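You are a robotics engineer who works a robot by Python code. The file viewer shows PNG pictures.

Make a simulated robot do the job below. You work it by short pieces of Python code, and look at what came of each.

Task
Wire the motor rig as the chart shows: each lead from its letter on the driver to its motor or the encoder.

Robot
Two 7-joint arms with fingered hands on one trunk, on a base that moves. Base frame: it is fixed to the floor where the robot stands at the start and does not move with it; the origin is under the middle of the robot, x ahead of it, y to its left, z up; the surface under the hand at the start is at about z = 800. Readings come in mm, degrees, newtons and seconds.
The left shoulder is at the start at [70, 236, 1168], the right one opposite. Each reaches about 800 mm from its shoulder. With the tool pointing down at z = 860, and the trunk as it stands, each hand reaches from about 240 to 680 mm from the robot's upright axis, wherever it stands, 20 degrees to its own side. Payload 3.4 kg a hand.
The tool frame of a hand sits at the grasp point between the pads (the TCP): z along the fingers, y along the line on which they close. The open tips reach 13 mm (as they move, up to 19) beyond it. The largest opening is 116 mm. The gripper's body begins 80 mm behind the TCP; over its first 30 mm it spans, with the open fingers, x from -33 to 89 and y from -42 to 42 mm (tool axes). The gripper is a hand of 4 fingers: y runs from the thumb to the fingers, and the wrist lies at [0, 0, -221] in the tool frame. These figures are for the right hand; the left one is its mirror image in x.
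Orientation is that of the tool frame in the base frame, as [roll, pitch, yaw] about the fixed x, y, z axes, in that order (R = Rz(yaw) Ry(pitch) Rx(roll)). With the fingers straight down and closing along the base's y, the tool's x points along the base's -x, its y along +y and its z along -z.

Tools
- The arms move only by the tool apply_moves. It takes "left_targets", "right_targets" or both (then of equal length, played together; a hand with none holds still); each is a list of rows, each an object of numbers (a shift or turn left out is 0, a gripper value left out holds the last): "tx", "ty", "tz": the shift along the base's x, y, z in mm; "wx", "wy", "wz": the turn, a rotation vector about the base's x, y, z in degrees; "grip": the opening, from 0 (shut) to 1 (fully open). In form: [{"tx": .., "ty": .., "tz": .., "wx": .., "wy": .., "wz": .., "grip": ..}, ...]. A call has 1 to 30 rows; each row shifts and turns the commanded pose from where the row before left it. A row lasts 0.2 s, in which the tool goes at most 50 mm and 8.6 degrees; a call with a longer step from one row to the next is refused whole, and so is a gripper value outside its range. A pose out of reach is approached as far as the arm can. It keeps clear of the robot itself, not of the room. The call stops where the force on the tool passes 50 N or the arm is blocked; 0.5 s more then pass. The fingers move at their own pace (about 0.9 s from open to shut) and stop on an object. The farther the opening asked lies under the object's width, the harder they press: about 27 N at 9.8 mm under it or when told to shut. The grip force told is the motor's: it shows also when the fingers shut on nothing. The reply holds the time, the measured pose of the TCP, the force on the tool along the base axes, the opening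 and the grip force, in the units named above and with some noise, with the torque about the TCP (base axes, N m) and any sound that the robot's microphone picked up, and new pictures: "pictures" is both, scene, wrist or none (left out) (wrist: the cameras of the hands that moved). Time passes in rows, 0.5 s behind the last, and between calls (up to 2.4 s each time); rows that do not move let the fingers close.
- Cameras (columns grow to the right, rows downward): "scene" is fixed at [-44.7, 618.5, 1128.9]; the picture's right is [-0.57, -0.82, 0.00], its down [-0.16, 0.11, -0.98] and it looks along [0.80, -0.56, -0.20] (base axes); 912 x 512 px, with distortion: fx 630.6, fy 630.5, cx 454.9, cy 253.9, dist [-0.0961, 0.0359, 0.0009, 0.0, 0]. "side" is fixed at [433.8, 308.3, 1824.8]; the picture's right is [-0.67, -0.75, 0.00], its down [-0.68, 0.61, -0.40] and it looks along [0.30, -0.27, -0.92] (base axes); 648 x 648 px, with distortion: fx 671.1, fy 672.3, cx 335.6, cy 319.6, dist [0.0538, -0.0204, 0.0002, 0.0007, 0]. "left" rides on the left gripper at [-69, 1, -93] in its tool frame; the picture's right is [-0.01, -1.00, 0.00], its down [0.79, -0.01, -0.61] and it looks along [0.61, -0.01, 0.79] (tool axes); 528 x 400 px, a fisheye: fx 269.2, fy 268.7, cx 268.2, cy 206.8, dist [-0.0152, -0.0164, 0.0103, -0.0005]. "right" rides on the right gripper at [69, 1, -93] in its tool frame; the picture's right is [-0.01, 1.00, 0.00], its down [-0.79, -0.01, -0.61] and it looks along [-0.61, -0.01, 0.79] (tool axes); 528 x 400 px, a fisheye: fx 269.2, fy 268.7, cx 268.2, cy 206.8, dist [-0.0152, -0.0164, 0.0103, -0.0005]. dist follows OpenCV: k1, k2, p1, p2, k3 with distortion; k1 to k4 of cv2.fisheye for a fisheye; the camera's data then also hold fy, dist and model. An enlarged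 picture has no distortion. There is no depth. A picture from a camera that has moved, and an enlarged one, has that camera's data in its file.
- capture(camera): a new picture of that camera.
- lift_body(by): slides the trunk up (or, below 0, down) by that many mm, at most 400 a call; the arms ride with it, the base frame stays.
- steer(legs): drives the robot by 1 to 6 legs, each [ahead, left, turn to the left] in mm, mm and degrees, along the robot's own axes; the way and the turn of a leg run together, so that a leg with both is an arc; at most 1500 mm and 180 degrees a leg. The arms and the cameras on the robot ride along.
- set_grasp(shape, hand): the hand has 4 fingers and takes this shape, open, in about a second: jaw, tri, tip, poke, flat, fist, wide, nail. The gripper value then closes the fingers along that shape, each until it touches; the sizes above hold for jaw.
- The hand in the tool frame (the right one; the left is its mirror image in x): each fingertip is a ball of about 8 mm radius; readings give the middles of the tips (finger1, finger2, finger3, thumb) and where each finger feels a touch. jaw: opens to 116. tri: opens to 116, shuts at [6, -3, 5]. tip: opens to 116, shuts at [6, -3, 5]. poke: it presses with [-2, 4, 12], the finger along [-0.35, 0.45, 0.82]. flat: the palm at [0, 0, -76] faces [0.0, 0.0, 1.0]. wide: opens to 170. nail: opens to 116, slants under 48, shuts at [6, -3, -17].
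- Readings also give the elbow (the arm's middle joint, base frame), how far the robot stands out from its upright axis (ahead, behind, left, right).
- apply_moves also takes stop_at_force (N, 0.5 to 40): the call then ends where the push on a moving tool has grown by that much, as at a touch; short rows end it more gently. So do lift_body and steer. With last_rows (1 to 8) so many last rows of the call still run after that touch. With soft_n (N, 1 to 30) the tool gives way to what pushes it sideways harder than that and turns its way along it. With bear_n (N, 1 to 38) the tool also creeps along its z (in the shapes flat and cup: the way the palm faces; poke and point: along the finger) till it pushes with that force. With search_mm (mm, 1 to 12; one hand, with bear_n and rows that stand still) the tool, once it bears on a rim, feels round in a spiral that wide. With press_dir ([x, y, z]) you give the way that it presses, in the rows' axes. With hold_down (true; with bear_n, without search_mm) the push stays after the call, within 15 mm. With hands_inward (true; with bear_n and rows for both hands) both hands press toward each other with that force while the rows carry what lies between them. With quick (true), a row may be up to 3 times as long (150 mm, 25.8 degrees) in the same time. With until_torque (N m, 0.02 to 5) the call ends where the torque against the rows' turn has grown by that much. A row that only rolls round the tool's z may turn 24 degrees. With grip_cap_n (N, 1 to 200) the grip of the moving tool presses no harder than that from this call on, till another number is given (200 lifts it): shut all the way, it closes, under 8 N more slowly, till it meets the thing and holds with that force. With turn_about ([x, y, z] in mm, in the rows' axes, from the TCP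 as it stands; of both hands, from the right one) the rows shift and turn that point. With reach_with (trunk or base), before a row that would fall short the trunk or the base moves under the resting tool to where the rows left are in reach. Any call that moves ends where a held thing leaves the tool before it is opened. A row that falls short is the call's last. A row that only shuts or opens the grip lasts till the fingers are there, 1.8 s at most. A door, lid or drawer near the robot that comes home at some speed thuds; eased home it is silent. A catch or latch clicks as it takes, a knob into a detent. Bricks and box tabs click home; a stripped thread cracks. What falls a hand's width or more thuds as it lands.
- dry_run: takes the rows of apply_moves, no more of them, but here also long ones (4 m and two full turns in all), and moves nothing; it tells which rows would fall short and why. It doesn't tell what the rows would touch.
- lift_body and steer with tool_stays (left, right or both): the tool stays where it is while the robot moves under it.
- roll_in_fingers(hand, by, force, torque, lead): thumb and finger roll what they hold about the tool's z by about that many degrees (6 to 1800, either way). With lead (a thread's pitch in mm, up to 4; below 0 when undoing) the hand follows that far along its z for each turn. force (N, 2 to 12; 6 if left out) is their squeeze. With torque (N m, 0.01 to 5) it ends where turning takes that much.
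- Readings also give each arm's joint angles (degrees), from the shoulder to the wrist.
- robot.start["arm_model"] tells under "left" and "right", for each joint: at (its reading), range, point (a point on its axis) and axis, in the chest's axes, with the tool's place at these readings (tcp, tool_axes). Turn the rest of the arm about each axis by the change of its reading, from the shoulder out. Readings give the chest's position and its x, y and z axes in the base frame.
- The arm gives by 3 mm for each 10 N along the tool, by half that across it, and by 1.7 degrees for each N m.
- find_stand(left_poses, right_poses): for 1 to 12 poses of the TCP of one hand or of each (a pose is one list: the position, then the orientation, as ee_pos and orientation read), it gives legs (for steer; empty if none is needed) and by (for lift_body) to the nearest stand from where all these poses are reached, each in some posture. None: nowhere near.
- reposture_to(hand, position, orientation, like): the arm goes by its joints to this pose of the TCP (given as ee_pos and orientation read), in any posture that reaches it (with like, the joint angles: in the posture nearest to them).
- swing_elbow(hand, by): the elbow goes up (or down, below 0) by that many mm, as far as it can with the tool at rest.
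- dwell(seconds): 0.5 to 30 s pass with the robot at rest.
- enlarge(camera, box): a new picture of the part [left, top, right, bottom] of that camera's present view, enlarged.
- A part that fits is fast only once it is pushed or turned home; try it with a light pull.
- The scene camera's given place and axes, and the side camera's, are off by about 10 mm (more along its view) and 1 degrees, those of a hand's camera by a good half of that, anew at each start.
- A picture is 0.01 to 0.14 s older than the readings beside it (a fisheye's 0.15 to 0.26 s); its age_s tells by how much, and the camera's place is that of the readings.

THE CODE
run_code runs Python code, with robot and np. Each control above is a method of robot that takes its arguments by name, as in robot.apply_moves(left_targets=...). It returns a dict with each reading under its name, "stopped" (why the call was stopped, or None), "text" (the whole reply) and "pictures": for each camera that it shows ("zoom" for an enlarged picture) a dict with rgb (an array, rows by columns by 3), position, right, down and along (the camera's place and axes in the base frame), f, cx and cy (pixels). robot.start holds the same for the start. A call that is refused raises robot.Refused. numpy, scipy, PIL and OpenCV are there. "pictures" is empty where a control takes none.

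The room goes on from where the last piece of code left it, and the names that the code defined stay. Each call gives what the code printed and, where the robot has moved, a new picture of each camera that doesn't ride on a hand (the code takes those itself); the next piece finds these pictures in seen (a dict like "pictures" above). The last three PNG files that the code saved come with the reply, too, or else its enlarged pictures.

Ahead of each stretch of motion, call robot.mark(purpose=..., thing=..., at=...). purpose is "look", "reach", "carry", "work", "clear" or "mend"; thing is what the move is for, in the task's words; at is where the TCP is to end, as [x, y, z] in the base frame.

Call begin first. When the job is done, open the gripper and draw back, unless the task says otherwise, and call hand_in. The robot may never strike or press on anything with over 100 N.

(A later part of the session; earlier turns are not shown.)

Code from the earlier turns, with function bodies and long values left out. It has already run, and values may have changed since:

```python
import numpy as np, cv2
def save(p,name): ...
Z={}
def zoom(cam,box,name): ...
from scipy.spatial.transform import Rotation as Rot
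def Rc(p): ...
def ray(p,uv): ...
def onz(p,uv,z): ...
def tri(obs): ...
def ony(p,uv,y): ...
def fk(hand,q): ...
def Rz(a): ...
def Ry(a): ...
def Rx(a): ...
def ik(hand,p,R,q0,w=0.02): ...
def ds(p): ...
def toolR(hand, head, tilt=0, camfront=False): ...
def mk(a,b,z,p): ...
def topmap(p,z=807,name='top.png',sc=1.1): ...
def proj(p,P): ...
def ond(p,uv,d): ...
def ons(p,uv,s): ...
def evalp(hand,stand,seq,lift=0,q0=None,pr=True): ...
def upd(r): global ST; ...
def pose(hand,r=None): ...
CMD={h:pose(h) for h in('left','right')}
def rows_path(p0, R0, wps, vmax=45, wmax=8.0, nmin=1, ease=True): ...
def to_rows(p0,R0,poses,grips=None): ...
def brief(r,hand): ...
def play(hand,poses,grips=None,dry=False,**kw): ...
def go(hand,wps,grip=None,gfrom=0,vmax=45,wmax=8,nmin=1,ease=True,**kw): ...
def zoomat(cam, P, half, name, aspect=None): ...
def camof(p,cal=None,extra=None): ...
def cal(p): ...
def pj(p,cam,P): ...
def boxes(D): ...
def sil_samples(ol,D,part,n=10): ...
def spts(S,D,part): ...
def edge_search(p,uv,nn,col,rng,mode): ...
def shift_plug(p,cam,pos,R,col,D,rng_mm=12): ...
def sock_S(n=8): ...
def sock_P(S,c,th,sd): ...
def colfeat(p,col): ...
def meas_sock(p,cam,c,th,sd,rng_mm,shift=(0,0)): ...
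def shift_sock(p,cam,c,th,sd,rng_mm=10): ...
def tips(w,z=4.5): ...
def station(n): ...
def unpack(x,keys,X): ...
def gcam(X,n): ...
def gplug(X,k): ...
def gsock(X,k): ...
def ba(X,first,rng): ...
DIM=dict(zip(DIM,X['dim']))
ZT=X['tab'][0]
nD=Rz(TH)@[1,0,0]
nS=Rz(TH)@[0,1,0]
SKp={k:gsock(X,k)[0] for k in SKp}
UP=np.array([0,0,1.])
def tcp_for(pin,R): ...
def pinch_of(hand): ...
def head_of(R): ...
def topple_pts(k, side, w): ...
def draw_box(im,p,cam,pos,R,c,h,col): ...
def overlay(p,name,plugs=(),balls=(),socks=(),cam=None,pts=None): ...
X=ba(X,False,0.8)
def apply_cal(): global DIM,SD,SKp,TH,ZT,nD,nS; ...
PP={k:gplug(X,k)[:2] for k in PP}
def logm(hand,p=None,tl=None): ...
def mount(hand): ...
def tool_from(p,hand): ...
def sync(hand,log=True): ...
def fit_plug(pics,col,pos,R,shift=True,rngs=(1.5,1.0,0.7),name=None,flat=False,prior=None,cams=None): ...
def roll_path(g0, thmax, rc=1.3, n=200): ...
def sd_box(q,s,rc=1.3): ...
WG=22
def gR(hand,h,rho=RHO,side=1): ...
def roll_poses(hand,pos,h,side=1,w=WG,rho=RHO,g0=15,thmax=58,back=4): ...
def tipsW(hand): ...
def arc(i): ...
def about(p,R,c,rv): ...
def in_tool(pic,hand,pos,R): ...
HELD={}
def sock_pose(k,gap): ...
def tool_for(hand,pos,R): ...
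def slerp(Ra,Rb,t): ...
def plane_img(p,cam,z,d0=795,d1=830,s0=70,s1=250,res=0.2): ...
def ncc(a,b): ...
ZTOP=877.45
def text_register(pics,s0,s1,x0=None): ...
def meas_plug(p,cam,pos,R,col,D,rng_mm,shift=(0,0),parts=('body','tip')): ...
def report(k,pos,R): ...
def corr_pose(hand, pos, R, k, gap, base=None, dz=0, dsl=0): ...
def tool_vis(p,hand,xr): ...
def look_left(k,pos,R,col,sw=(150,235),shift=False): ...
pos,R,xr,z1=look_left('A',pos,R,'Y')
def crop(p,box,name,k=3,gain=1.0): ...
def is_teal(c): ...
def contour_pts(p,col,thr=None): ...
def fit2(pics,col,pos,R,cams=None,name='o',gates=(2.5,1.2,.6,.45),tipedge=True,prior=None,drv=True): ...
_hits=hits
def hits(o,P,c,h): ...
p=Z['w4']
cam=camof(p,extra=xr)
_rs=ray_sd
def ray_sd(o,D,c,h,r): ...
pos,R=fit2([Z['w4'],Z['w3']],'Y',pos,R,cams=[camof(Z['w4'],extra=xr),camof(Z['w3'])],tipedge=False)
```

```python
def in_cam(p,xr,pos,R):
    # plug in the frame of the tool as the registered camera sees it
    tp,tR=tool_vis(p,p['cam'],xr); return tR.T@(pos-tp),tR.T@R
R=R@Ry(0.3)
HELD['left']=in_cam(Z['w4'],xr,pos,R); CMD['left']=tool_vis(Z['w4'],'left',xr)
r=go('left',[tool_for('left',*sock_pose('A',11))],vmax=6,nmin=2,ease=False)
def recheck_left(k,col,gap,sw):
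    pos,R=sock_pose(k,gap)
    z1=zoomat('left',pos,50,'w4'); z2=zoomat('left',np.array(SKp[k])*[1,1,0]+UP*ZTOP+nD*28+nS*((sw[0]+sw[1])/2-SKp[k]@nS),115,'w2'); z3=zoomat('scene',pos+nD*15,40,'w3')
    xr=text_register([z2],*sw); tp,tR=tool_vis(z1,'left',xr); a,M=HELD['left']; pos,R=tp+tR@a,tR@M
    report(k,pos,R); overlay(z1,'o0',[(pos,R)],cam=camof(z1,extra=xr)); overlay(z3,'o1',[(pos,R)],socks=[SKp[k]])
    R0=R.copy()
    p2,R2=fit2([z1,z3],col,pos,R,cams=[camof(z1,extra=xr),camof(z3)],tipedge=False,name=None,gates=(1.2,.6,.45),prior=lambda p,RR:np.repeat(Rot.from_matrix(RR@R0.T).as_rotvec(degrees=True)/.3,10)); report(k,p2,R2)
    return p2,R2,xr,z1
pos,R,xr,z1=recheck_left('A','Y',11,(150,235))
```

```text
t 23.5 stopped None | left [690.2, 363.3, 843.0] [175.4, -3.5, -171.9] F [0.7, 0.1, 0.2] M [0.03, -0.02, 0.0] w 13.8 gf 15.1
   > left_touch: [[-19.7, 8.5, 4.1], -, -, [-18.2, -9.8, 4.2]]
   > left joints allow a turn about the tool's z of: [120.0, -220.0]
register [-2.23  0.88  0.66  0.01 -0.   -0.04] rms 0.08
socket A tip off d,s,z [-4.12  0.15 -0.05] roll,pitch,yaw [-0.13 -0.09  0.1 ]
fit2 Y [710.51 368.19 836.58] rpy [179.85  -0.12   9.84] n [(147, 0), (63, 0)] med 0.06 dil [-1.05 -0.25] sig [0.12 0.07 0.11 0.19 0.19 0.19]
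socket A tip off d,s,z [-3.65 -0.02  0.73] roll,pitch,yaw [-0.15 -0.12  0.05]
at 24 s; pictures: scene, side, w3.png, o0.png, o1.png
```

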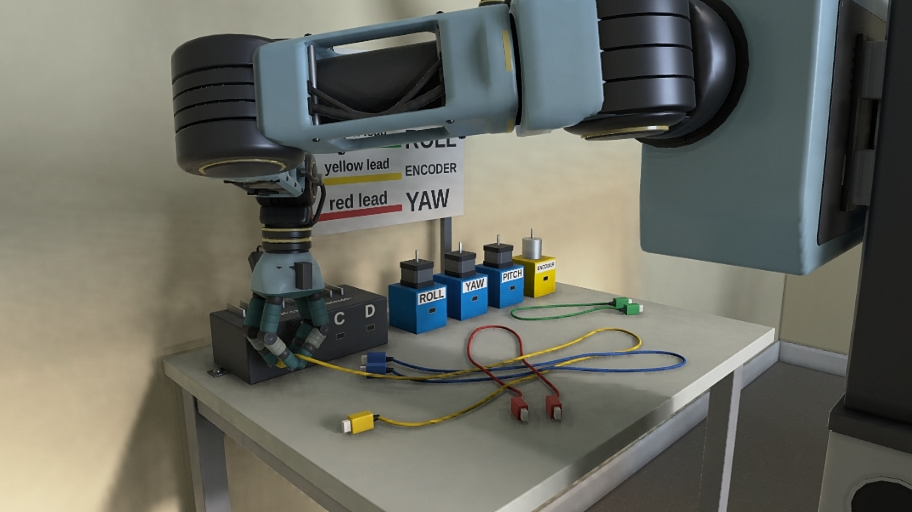

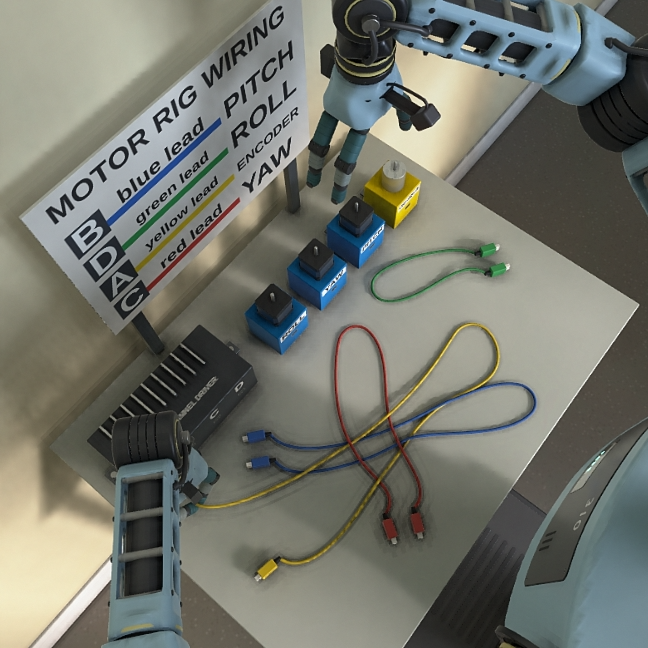

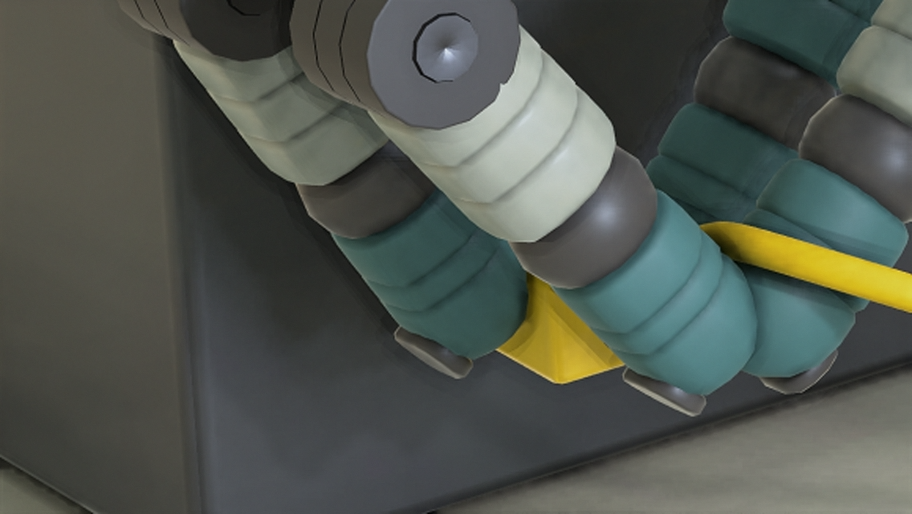

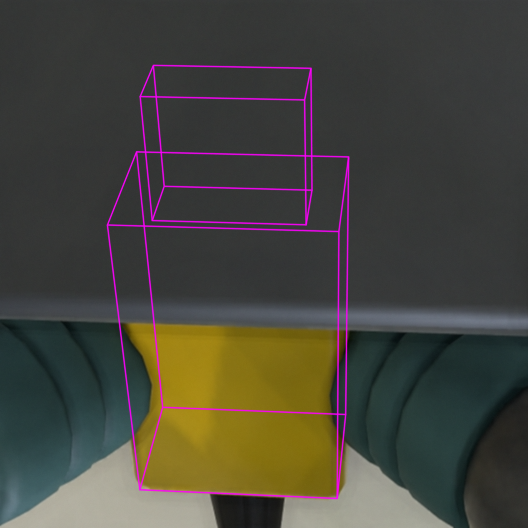

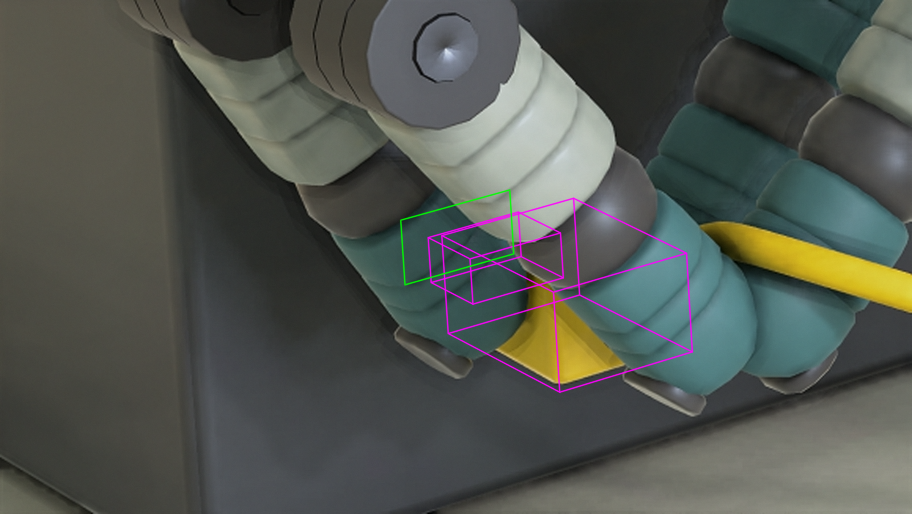

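```python
r=upd(robot.dwell(seconds=0.5)); brief(r,'left')
pos,R,xr,z1=recheck_left('A','Y',11,(150,235))
```

```text
t 24.0 stopped None | left [690.2, 363.5, 843.0] [175.5, -3.5, -171.9] F [0.8, 0.2, -0.1] M [0.01, 0.01, 0.01] w 13.8 gf 16.2
   > left_mean force: [-0.09, -0.13, -0.55]
   > left_touch: [[-19.0, 8.0, 3.6], -, -, [-17.4, -10.4, 3.7]]
   > right_mean force: [-0.11, 0.08, 0.19]
register [-1.97  1.48  0.42  0.    0.02 -0.06] rms 0.07
socket A tip off d,s,z [-4.4  -0.04  0.51] roll,pitch,yaw [-0.12 -0.09  0.07]
fit2 Y [710.09 368.06 836.83] rpy [179.88  -0.1    9.84] n [(152, 0), (62, 0)] med 0.07 dil [-0.54  0.08] sig [0.11 0.07 0.1  0.19 0.19 0.18]
socket A tip off d,s,z [-4.08 -0.08  0.97] roll,pitch,yaw [-0.12 -0.1   0.05]
at 24 s; pictures: scene, side, w3.png, o0.png, o1.png
```

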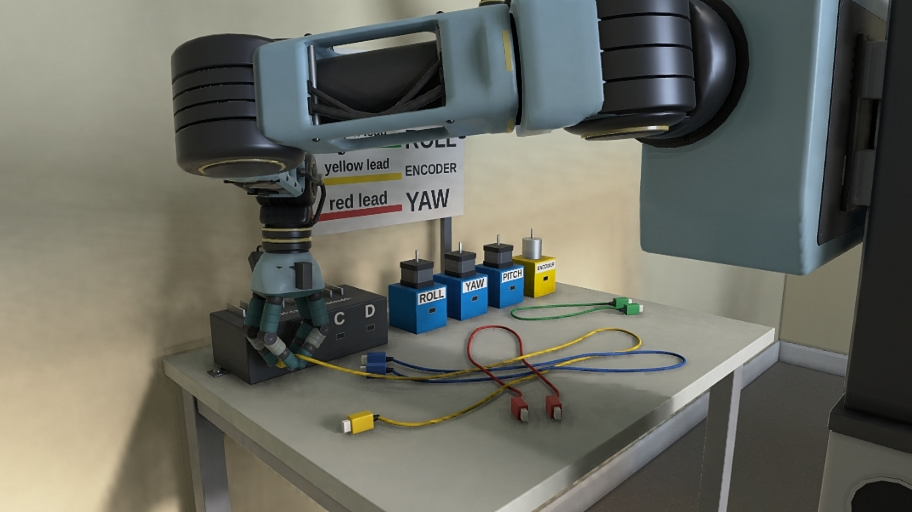

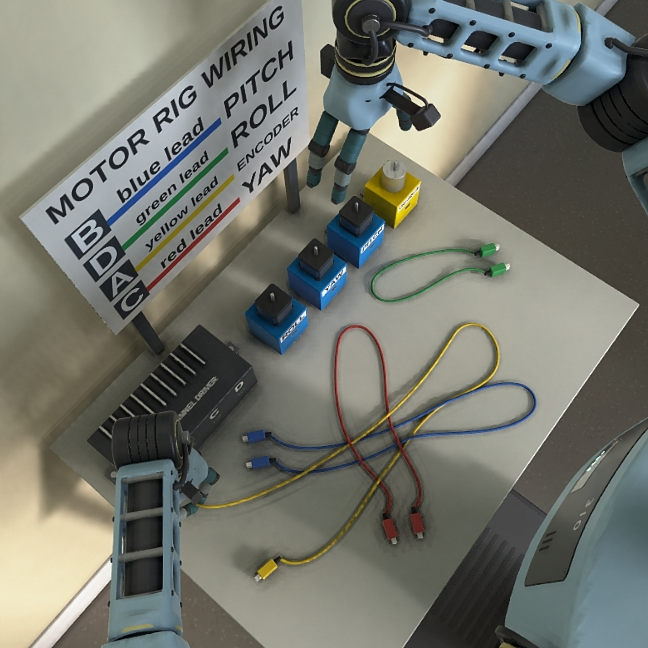

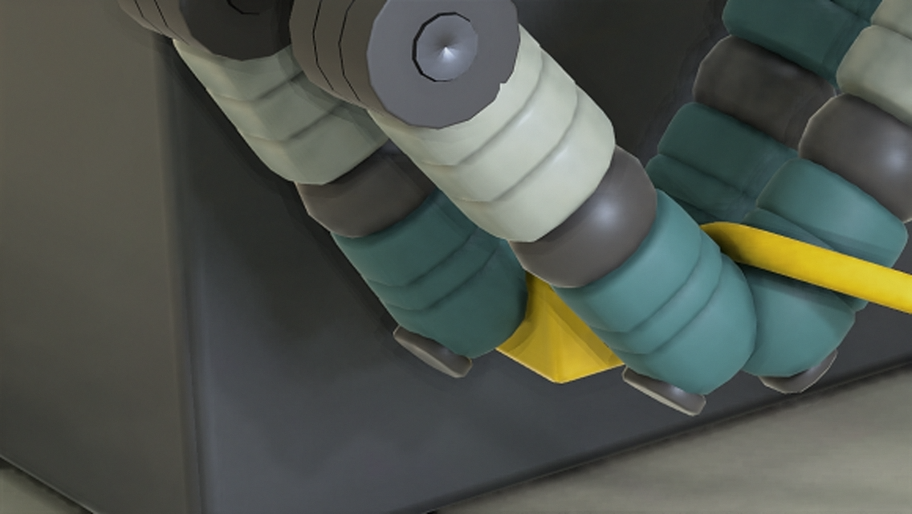

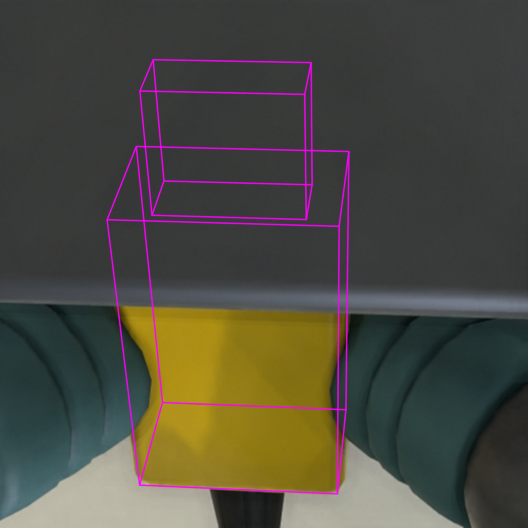

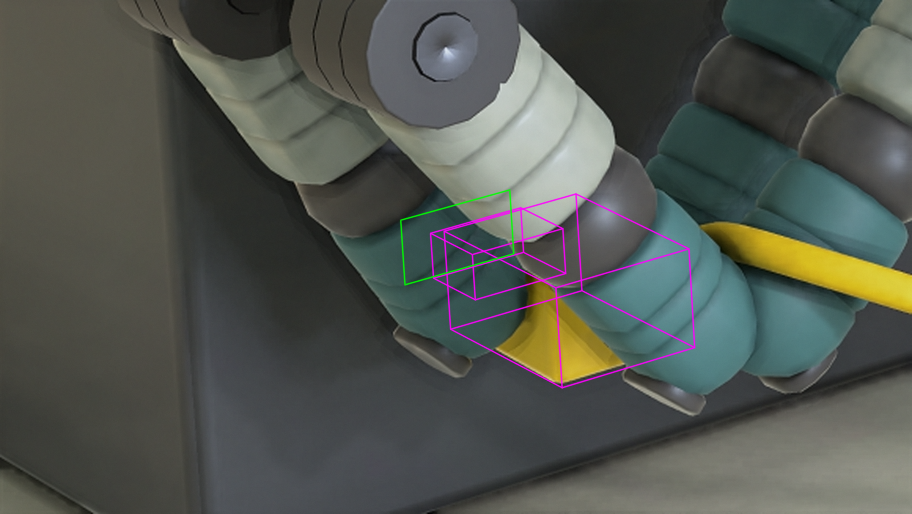

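```python
pc,Rc_=CMD['left']
robot.mark(purpose='work',thing='yellow lead',at=list(map(float,pc+nD*12)))
ps=[(pc+nD*a-UP*.85,Rc_) for a in (1,2.2,3.4,4.6,5.8,7,8.2,9.4,10.6,11.8,13,14)]
r=play('left',ps,stop_at_force=6); print(r['left_fingertips'])
pos,R,xr,z1=recheck_left('A','Y',4,(150,235))
```

```text
t 26.3 stopped stopped in row 9 (left hand): the force on the tool changed by as much as was asked; the commanded pose now lies on the row's line, as far along as the tool got | left [696.0, 364.4, 840.7] [175.2, -3.6, -171.8] F [-3.1, 0.2, -0.4] M [-0.03, 0.01, 0.01] w 13.8 gf 15.7
   > left_touch: [[-19.5, 7.7, 4.5], -, -, [-18.3, -9.4, 3.9]]
   > left joints allow a turn about the tool's z of: [120.0, -220.0]
   > stopped in row 9 (left hand): the force on the tool changed by as much as was asked; the commanded pose now lies on the row's line, as far along as the tool got
[[-19.5, 13.3, 4.8], [19.4, 4.8, 1.3], [18.7, -4.8, 0.3], [-18.3, -15.1, 3.3]]
register [-1.4   0.44  0.37 -0.01  0.04 -0.09] rms 0.12
socket A tip off d,s,z [ 1.98  0.4  -1.1 ] roll,pitch,yaw [-0.12 -0.11  0.1 ]
fit2 Y [715.94 369.5  835.32] rpy [179.86  -0.13   9.84] n [(144, 0), (63, 0)] med 0.05 dil [-0.25  0.06] sig [0.1  0.07 0.1  0.19 0.19 0.19]
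socket A tip off d,s,z [ 1.93  0.35 -0.53] roll,pitch,yaw [-0.14 -0.13  0.06]
at 26 s; pictures: scene, side, w3.png, o0.png, o1.png
```

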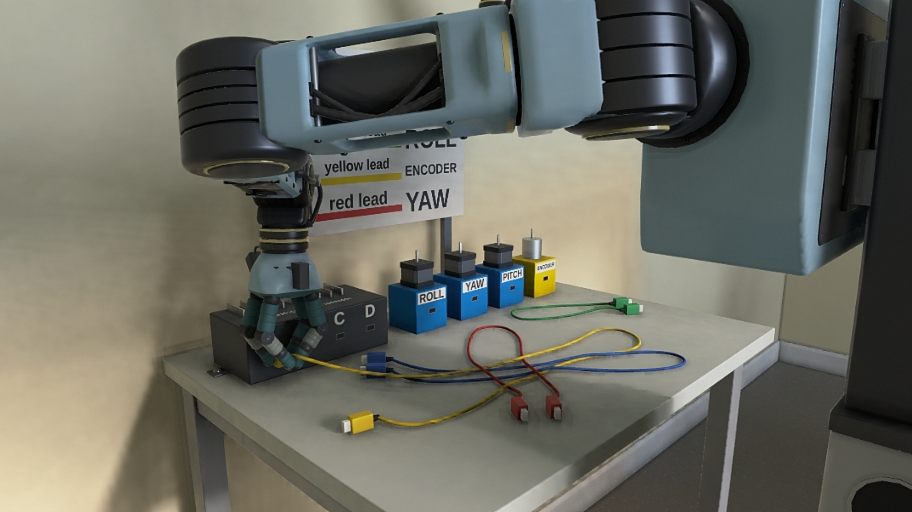

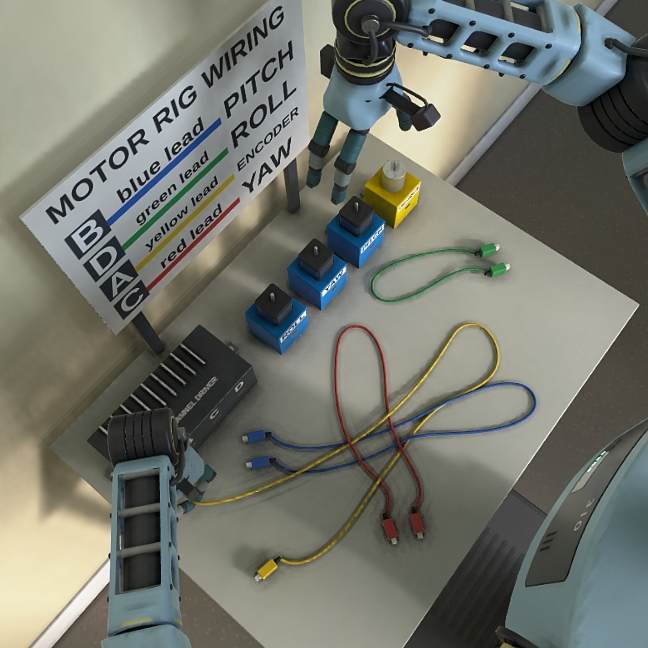

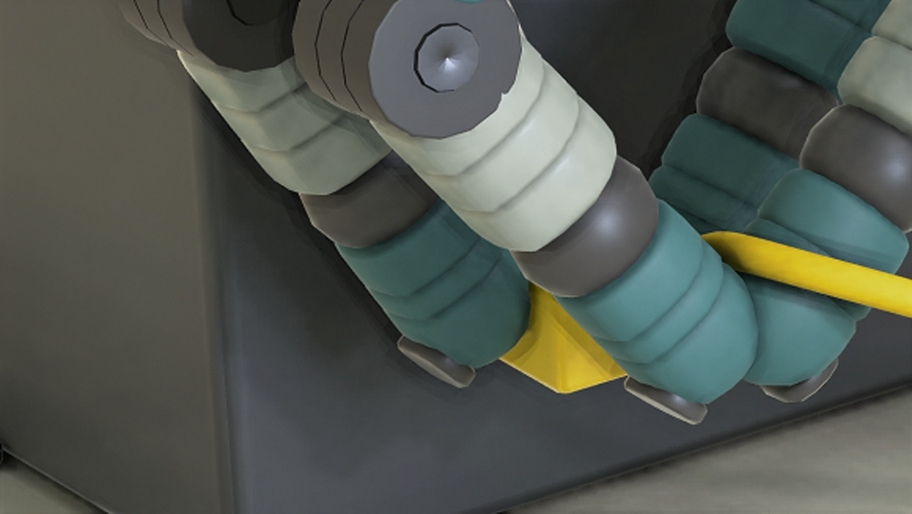

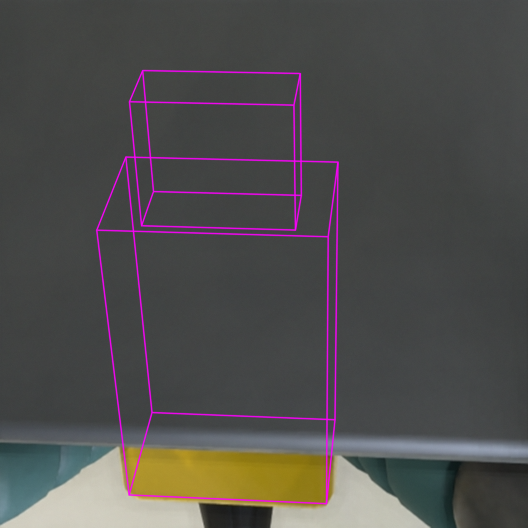

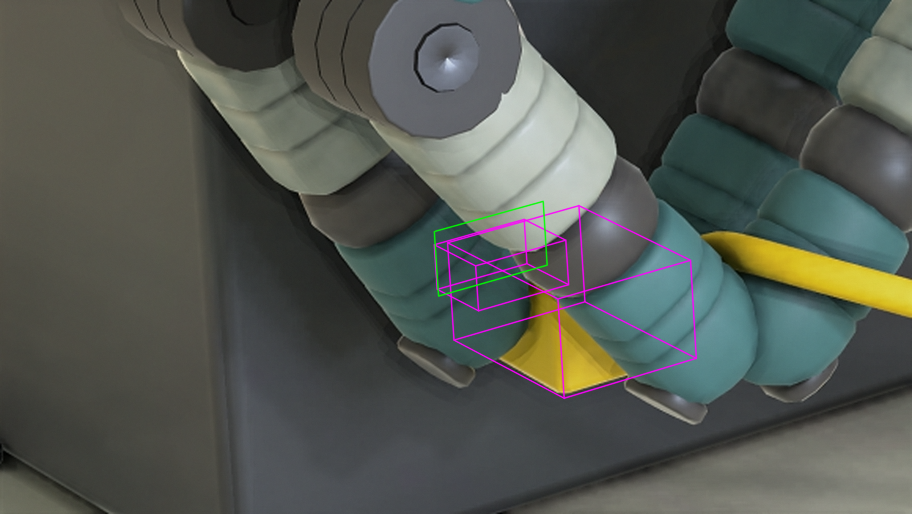

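```python
pc,Rc_=CMD['left']
ps=[(pc+nD*a+UP*.4-nS*.2,Rc_) for a in np.arange(1.2,13,1.2)]
r=play('left',ps,stop_at_force=13); print(r['left_fingertips'])
def scene_check(k,col,gap=1,R=None,half=40):
    pos,R0=sock_pose(k,gap); R0=R0 if R is None else R; z3=zoomat('scene',pos+nD*15,half,'w3')
    pr=lambda p,RR:np.r_[np.repeat(Rot.from_matrix(RR@R0.T).as_rotvec(degrees=True)/1.0,10),np.repeat((p-pos)@nS/.3,10)]
    p2,R2=fit2([z3],col,pos,R0,tipedge=False,gates=(3,1.5,.6,.45),prior=pr); report(k,p2,R2); return p2,R2
_=scene_check('A','Y',2)
```

```text
t 28.7 stopped None | left [704.8, 366.1, 842.4] [175.3, -3.8, -171.8] F [-15.2, -0.5, 2.4] M [0.02, 0.05, 0.1] w 13.8 gf 16.0
   > left_touch: [[-18.7, 9.0, 4.0], -, -, [-19.0, -9.4, 3.9]]
   > left joints allow a turn about the tool's z of: [110.0, -220.0]
   > heard: snap
[[-19.5, 13.3, 4.8], [19.4, 4.8, 1.3], [18.7, -4.8, 0.3], [-18.3, -15.1, 3.3]]
fit2 Y [722.22 370.25 835.81] rpy [179.94   0.07   9.87] n [(62, 0)] med 0.02 dil [0.] sig [0.52 0.14 0.22 0.62 0.57 0.6 ]
socket A tip off d,s,z [ 8.24  0.03 -0.12] roll,pitch,yaw [-0.06  0.07  0.09]
at 29 s; pictures: scene, side, w3.png, o0.png
```

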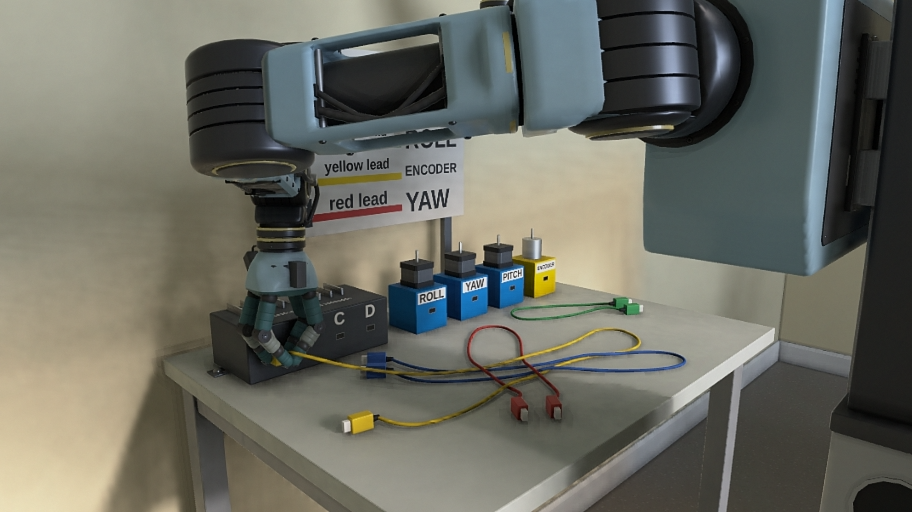

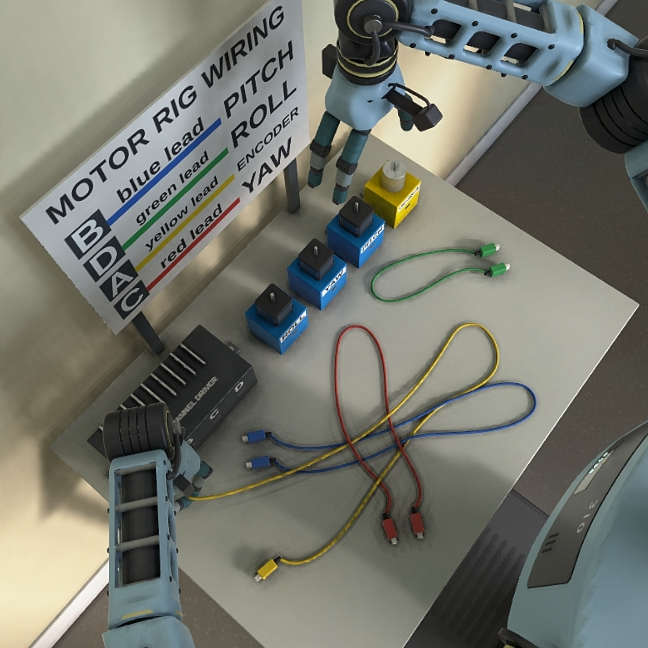

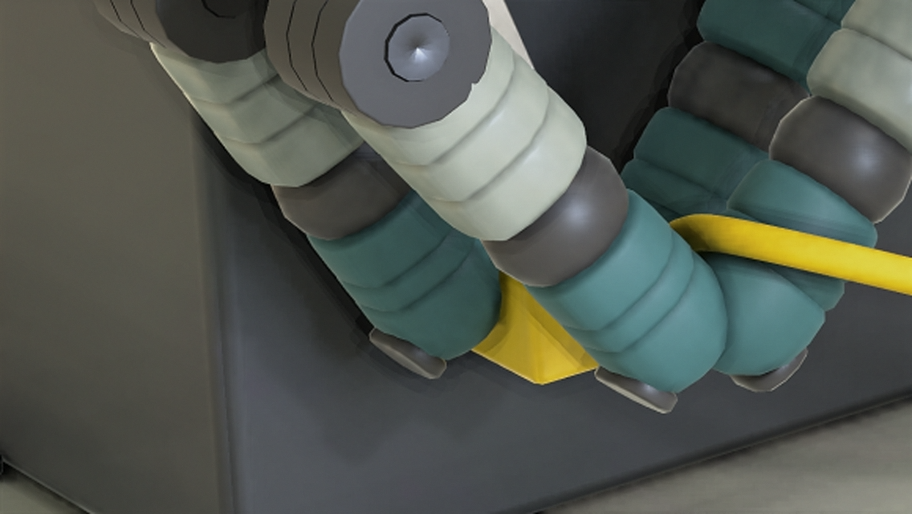

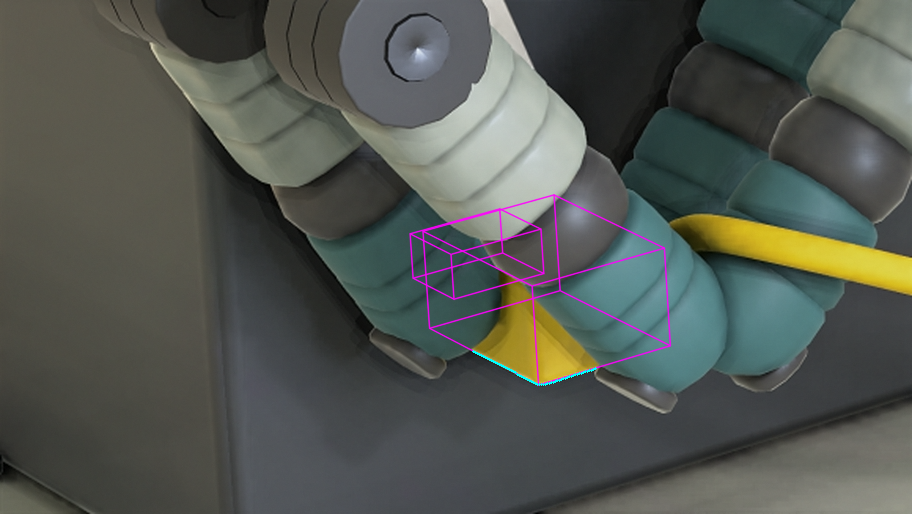

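```python
pc,Rc_=CMD['left']
ps=[(pc-nD*a,Rc_) for a in (3,5.5,7,7,7)]
r=play('left',ps)
_=scene_check('A','Y',0)
```

```text
t 29.7 stopped None | left [703.1, 366.0, 840.9] [175.4, -3.5, -171.8] F [-1.1, 0.9, -0.2] M [0.02, -0.03, 0.05] w 13.8 gf 16.2
   > left_mean force: [-1.78, 1.12, 0.0]
   > left_touch: [[-18.5, 9.2, 4.2], -, -, [-18.4, -10.0, 4.5]]
   > right_mean force: [0.32, -0.55, -0.08]
   > left joints allow a turn about the tool's z of: [120.0, -220.0]
fit2 Y [722.15 370.24 835.85] rpy [179.92   0.08   9.88] n [(62, 0)] med 0.02 dil [-0.] sig [0.52 0.14 0.22 0.62 0.58 0.61]
socket A tip off d,s,z [ 8.17  0.04 -0.08] roll,pitch,yaw [-0.08  0.08  0.1 ]
at 30 s; pictures: scene, side, w3.png, o0.png
```

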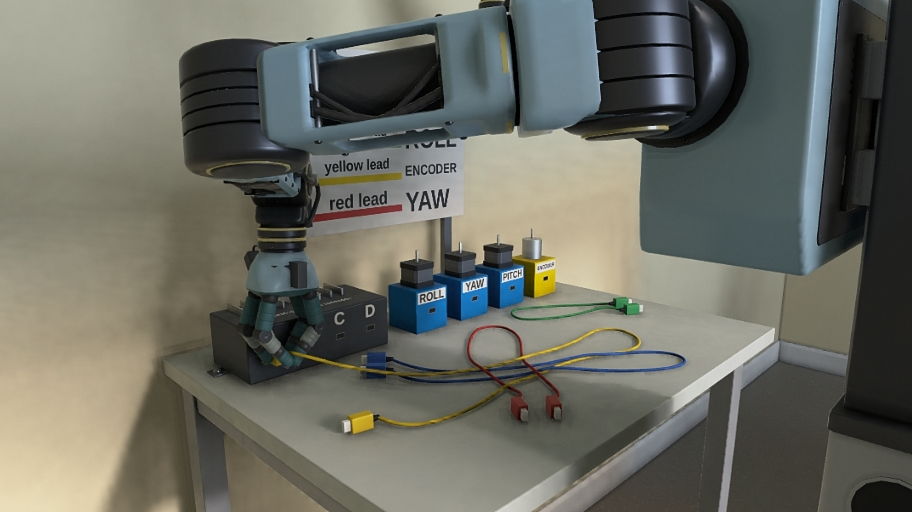

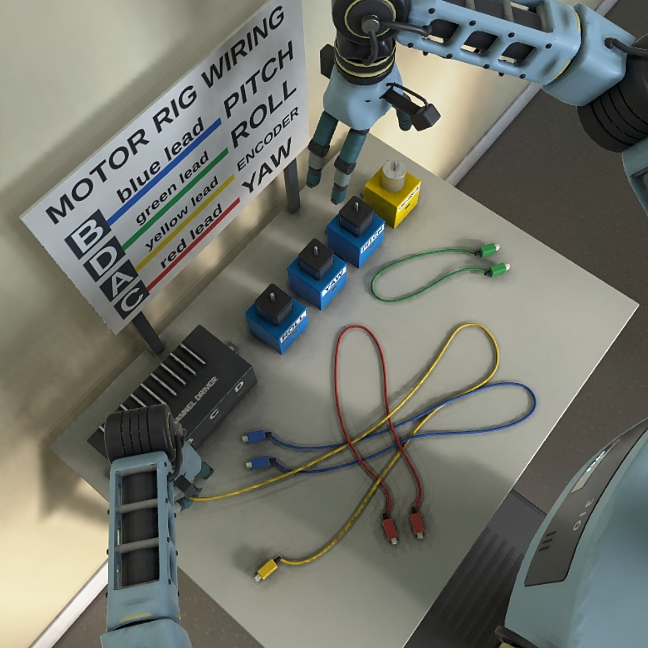

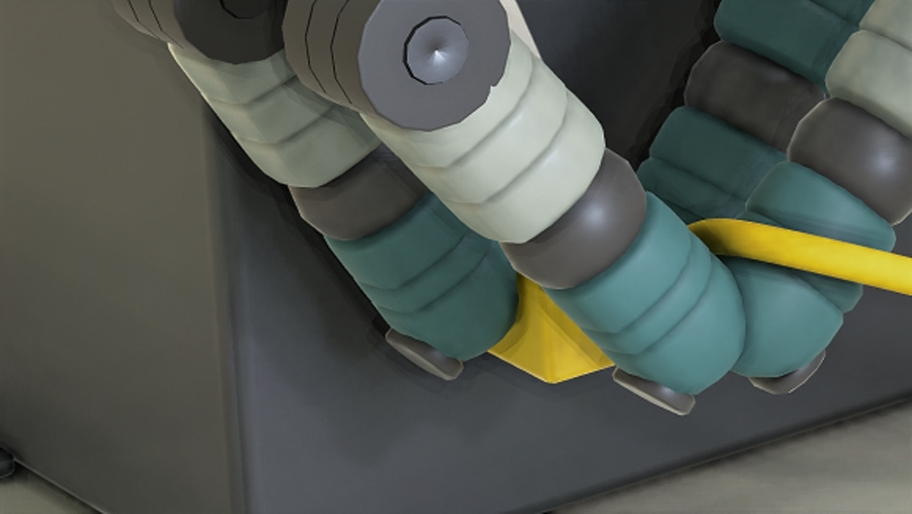

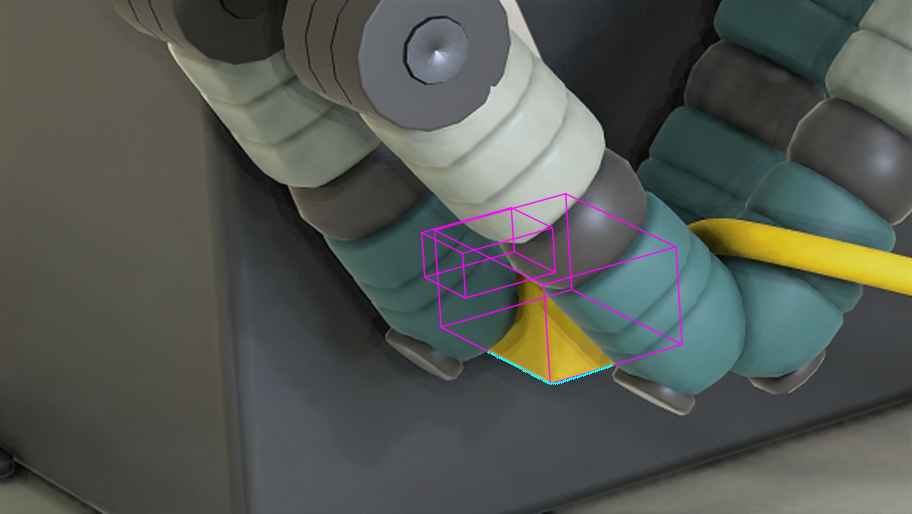

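```python
pc,Rc_=CMD['left']
ps=[(pc-nD*a,Rc_) for a in (2.2,2.2,2.2)]
r=play('left',ps)
_=scene_check('A','Y',0)
topmap(cal(dict(robot.capture(camera='side')['pictures']['side'],cam='side')),806)
```

```text
t 30.4 stopped None | left [701.6, 365.3, 841.4] [175.3, -3.4, -172.0] F [4.6, 1.6, -0.8] M [0.01, -0.03, 0.02] w 13.8 gf 16.3
   > left_mean force: [3.76, 2.06, -0.67]
   > left_touch: [[-19.1, 8.9, 4.3], -, -, [-19.4, -10.6, 3.2]]
   > right_mean force: [0.17, 0.06, 0.14]
   > left joints allow a turn about the tool's z of: [120.0, -220.0]
fit2 Y [722.08 370.23 835.87] rpy [179.9    0.08   9.89] n [(61, 0)] med 0.03 dil [-0.] sig [0.52 0.14 0.23 0.62 0.59 0.61]
socket A tip off d,s,z [ 8.1   0.04 -0.06] roll,pitch,yaw [-0.1   0.08  0.11]
at 30 s; pictures: scene, side, w3.png, o0.png, top.png
```

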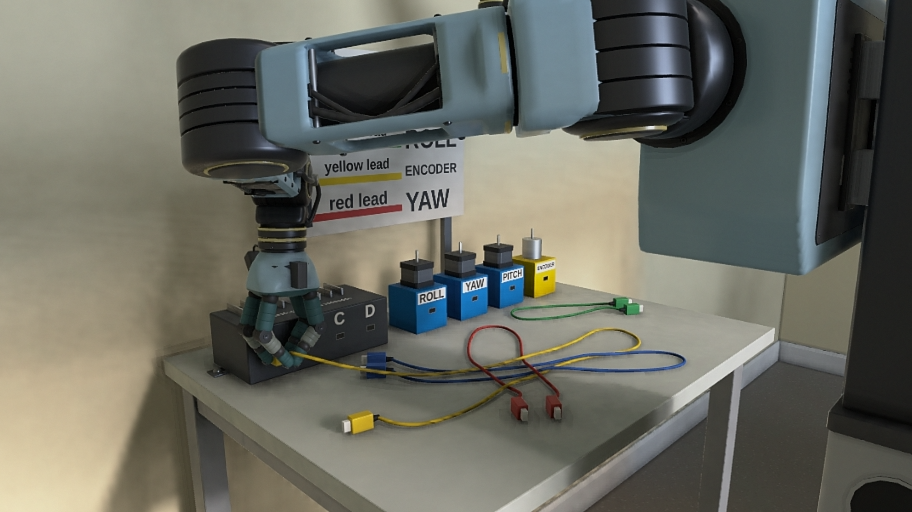

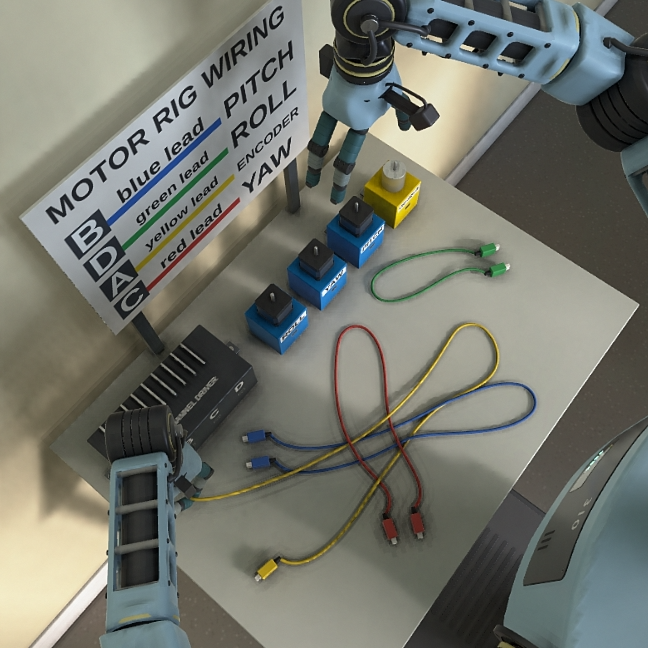

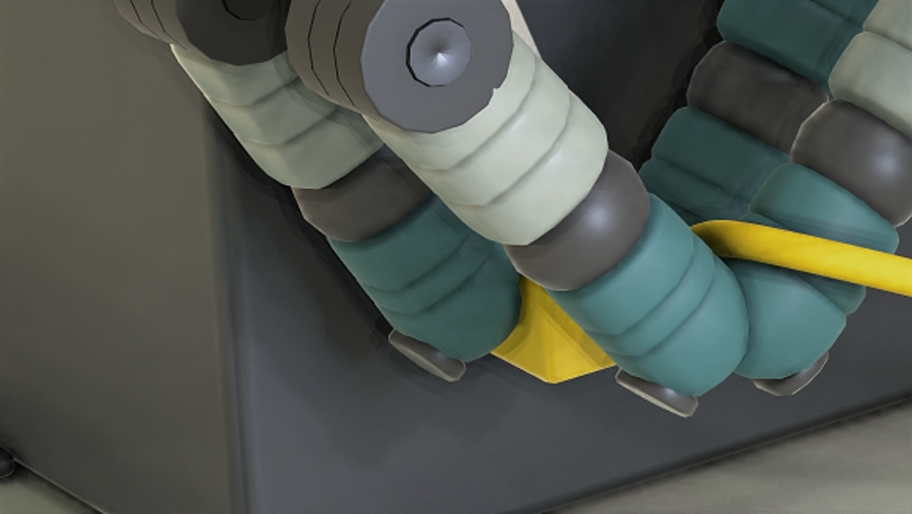

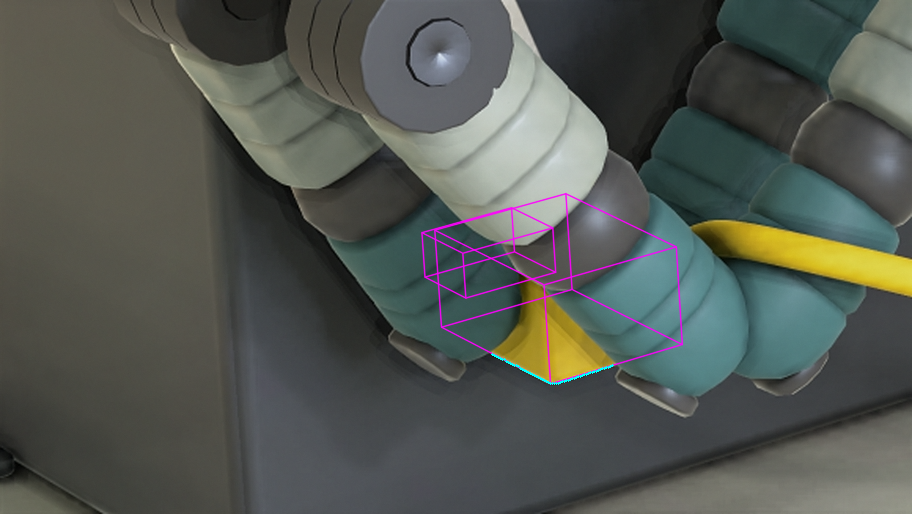

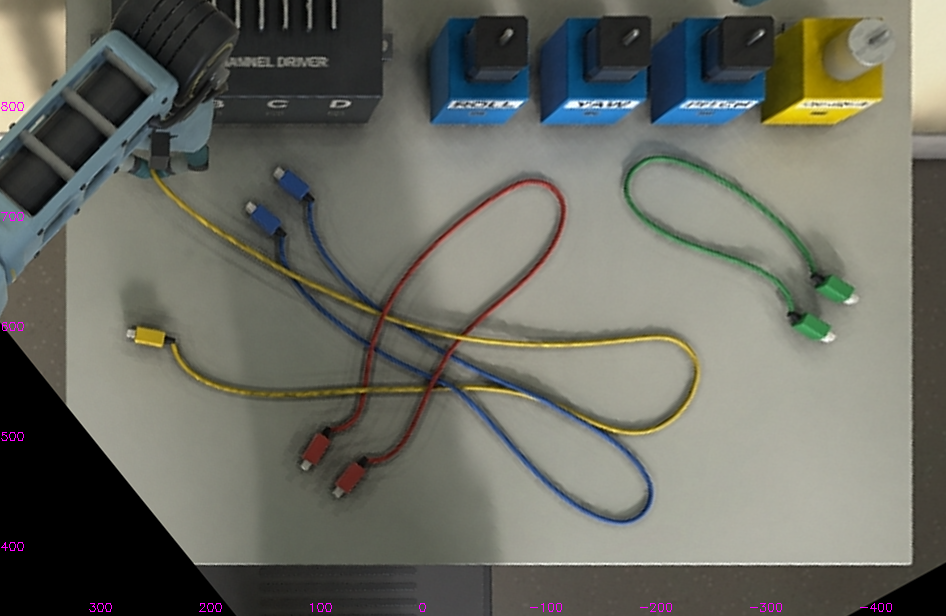

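```python
def still(ps,n=1): return ps+[ps[-1]]*n
pc,Rc_=CMD['left']
robot.mark(purpose='clear',thing='yellow lead',at=list(map(float,pc+UP*50)))
ps=[(pc+nD*1.5,Rc_),(pc+nD*1.0,Rc_),(pc-nD*1+UP*8,Rc_),(pc-nD*3+UP*26,Rc_),(pc-nD*8+UP*50,Rc_)]
r=play('left',ps,[30/116]*5)
hB=head_of(PP['B2'][1]); Rg,RP=roll_poses('left',PP['B2'][0],hB)
robot.mark(purpose='reach',thing='blue lead',at=list(map(float,RP[0][0])))
ps=still(rows_path(*CMD['left'],[(RP[0][0]+UP*55,Rg)],vmax=30))
r=play('left',ps,[None,None]+[WG/116]*(len(ps)-2)); logm('left')
zoomat('left',PP['B2'][0]+[-15,-5,0],120,'a');zoomat('scene',PP['B2'][0]+[0,30,15],90,'b');
```

```text
t 32.0 stopped None | left [692.0, 362.4, 891.4] [175.3, -3.4, -172.0] F [0.6, -0.1, -0.5] M [0.01, 0.0, 0.02] w 29.8 gf 0.1
   > left joints allow a turn about the tool's z of: [120.0, -220.0]
t 34.2 stopped None | left [642.6, 242.4, 882.8] [-162.8, -4.9, -120.7] F [-0.4, -0.3, -0.8] M [0.01, 0.02, 0.01] w 21.8 gf 0.0
   > left joints allow a turn about the tool's z of: [190.0, -150.0]
at 34 s; pictures: scene, side, a.png, b.png
```

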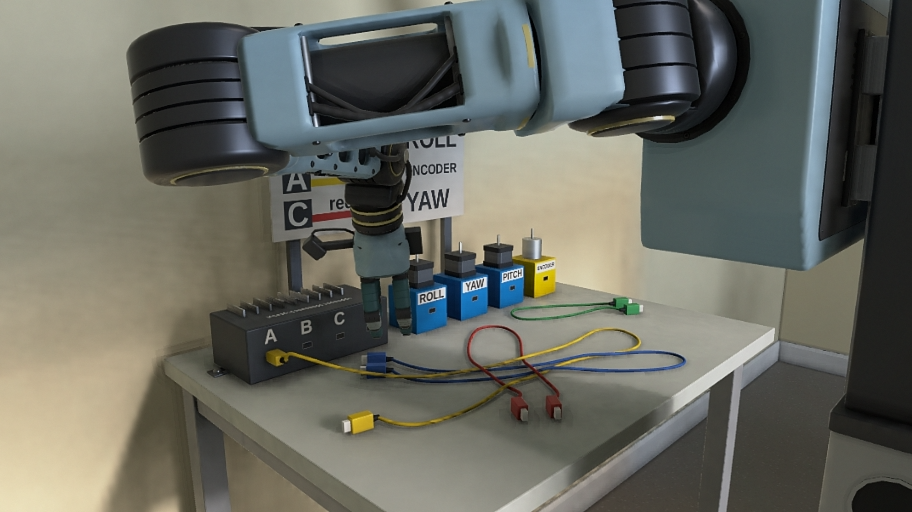

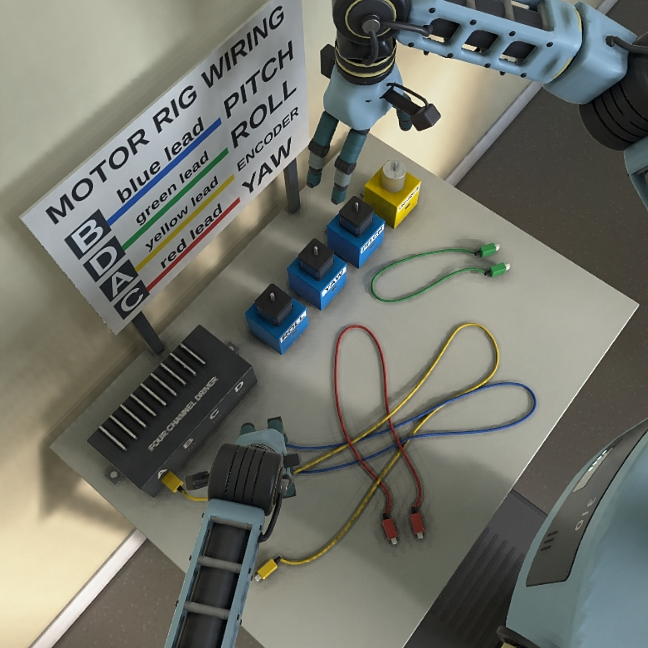

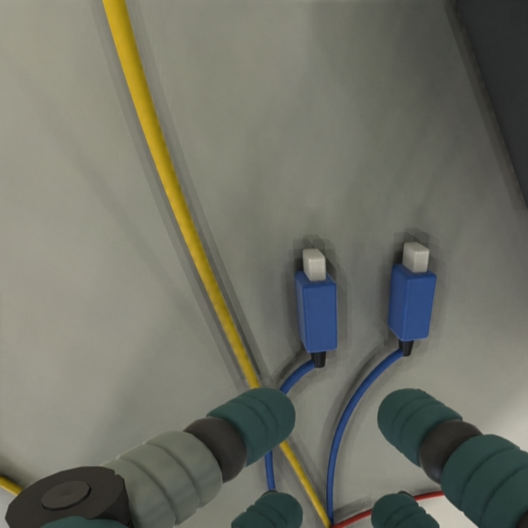

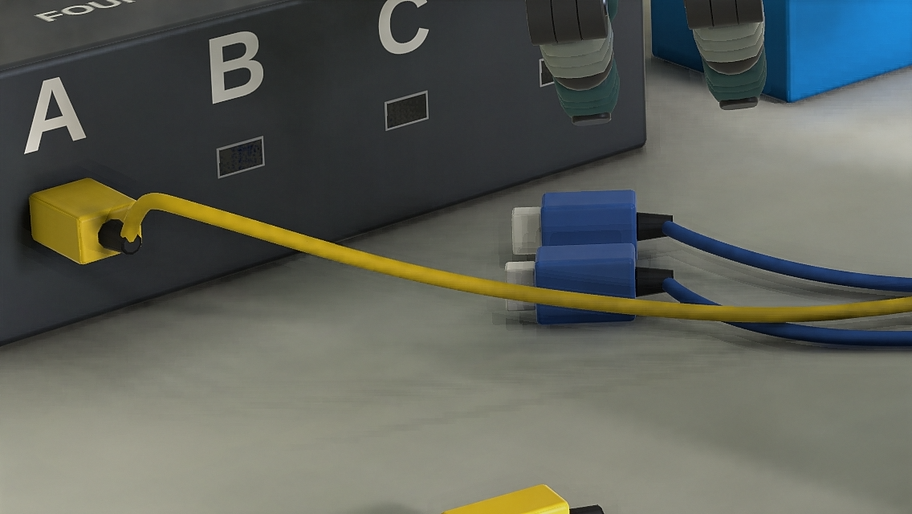

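```python
def curve3d(pa,ptsa,pb,ptsb):
    pa=cal(pa);pb=cal(pb); ptsb=np.array(ptsb,float); t=np.linspace(0,len(ptsb)-1,200)
    qb=np.c_[np.interp(t,range(len(ptsb)),ptsb[:,0]),np.interp(t,range(len(ptsb)),ptsb[:,1])]; out=[]
    for a in ptsa:
        res=[tri([(pa,a),(pb,b)]) for b in qb]; i=np.argmin([x[1][0] for x in res]); out.append(res[i][0])
    return np.array(out)
Cy=curve3d(Z['a'],[(115,5),(145,110),(180,210),(215,295),(255,380),(290,455),(322,515)],Z['b'],[(160,202),(300,245),(450,280),(600,305),(750,315),(905,306)])
pB,RB=fit_plug([Z['a'],Z['b']],'B',*PP['B2'])
Q=Rz(hB); print((Cy-[pB[0],pB[1],ZT])@Q)
print(PP['B2'][0])
```

```text
fit B [663.75 256.49 814.59] roll,pitch,yaw [87.11 -4.1  62.02] n 102 med 0.14 inl 0.86
[[ 72.29  41.35  40.45]
 [ 57.32  41.2   35.59]
 [ 37.25  39.42  28.85]
 [ 12.19  35.49  21.34]
 [-26.54  27.31  11.55]
 [-75.99  16.24   5.56]
 [-92.62   9.69  16.49]]
[664.69 256.14 810.87]
at 34 s; pictures: none, as the robot has not moved
```

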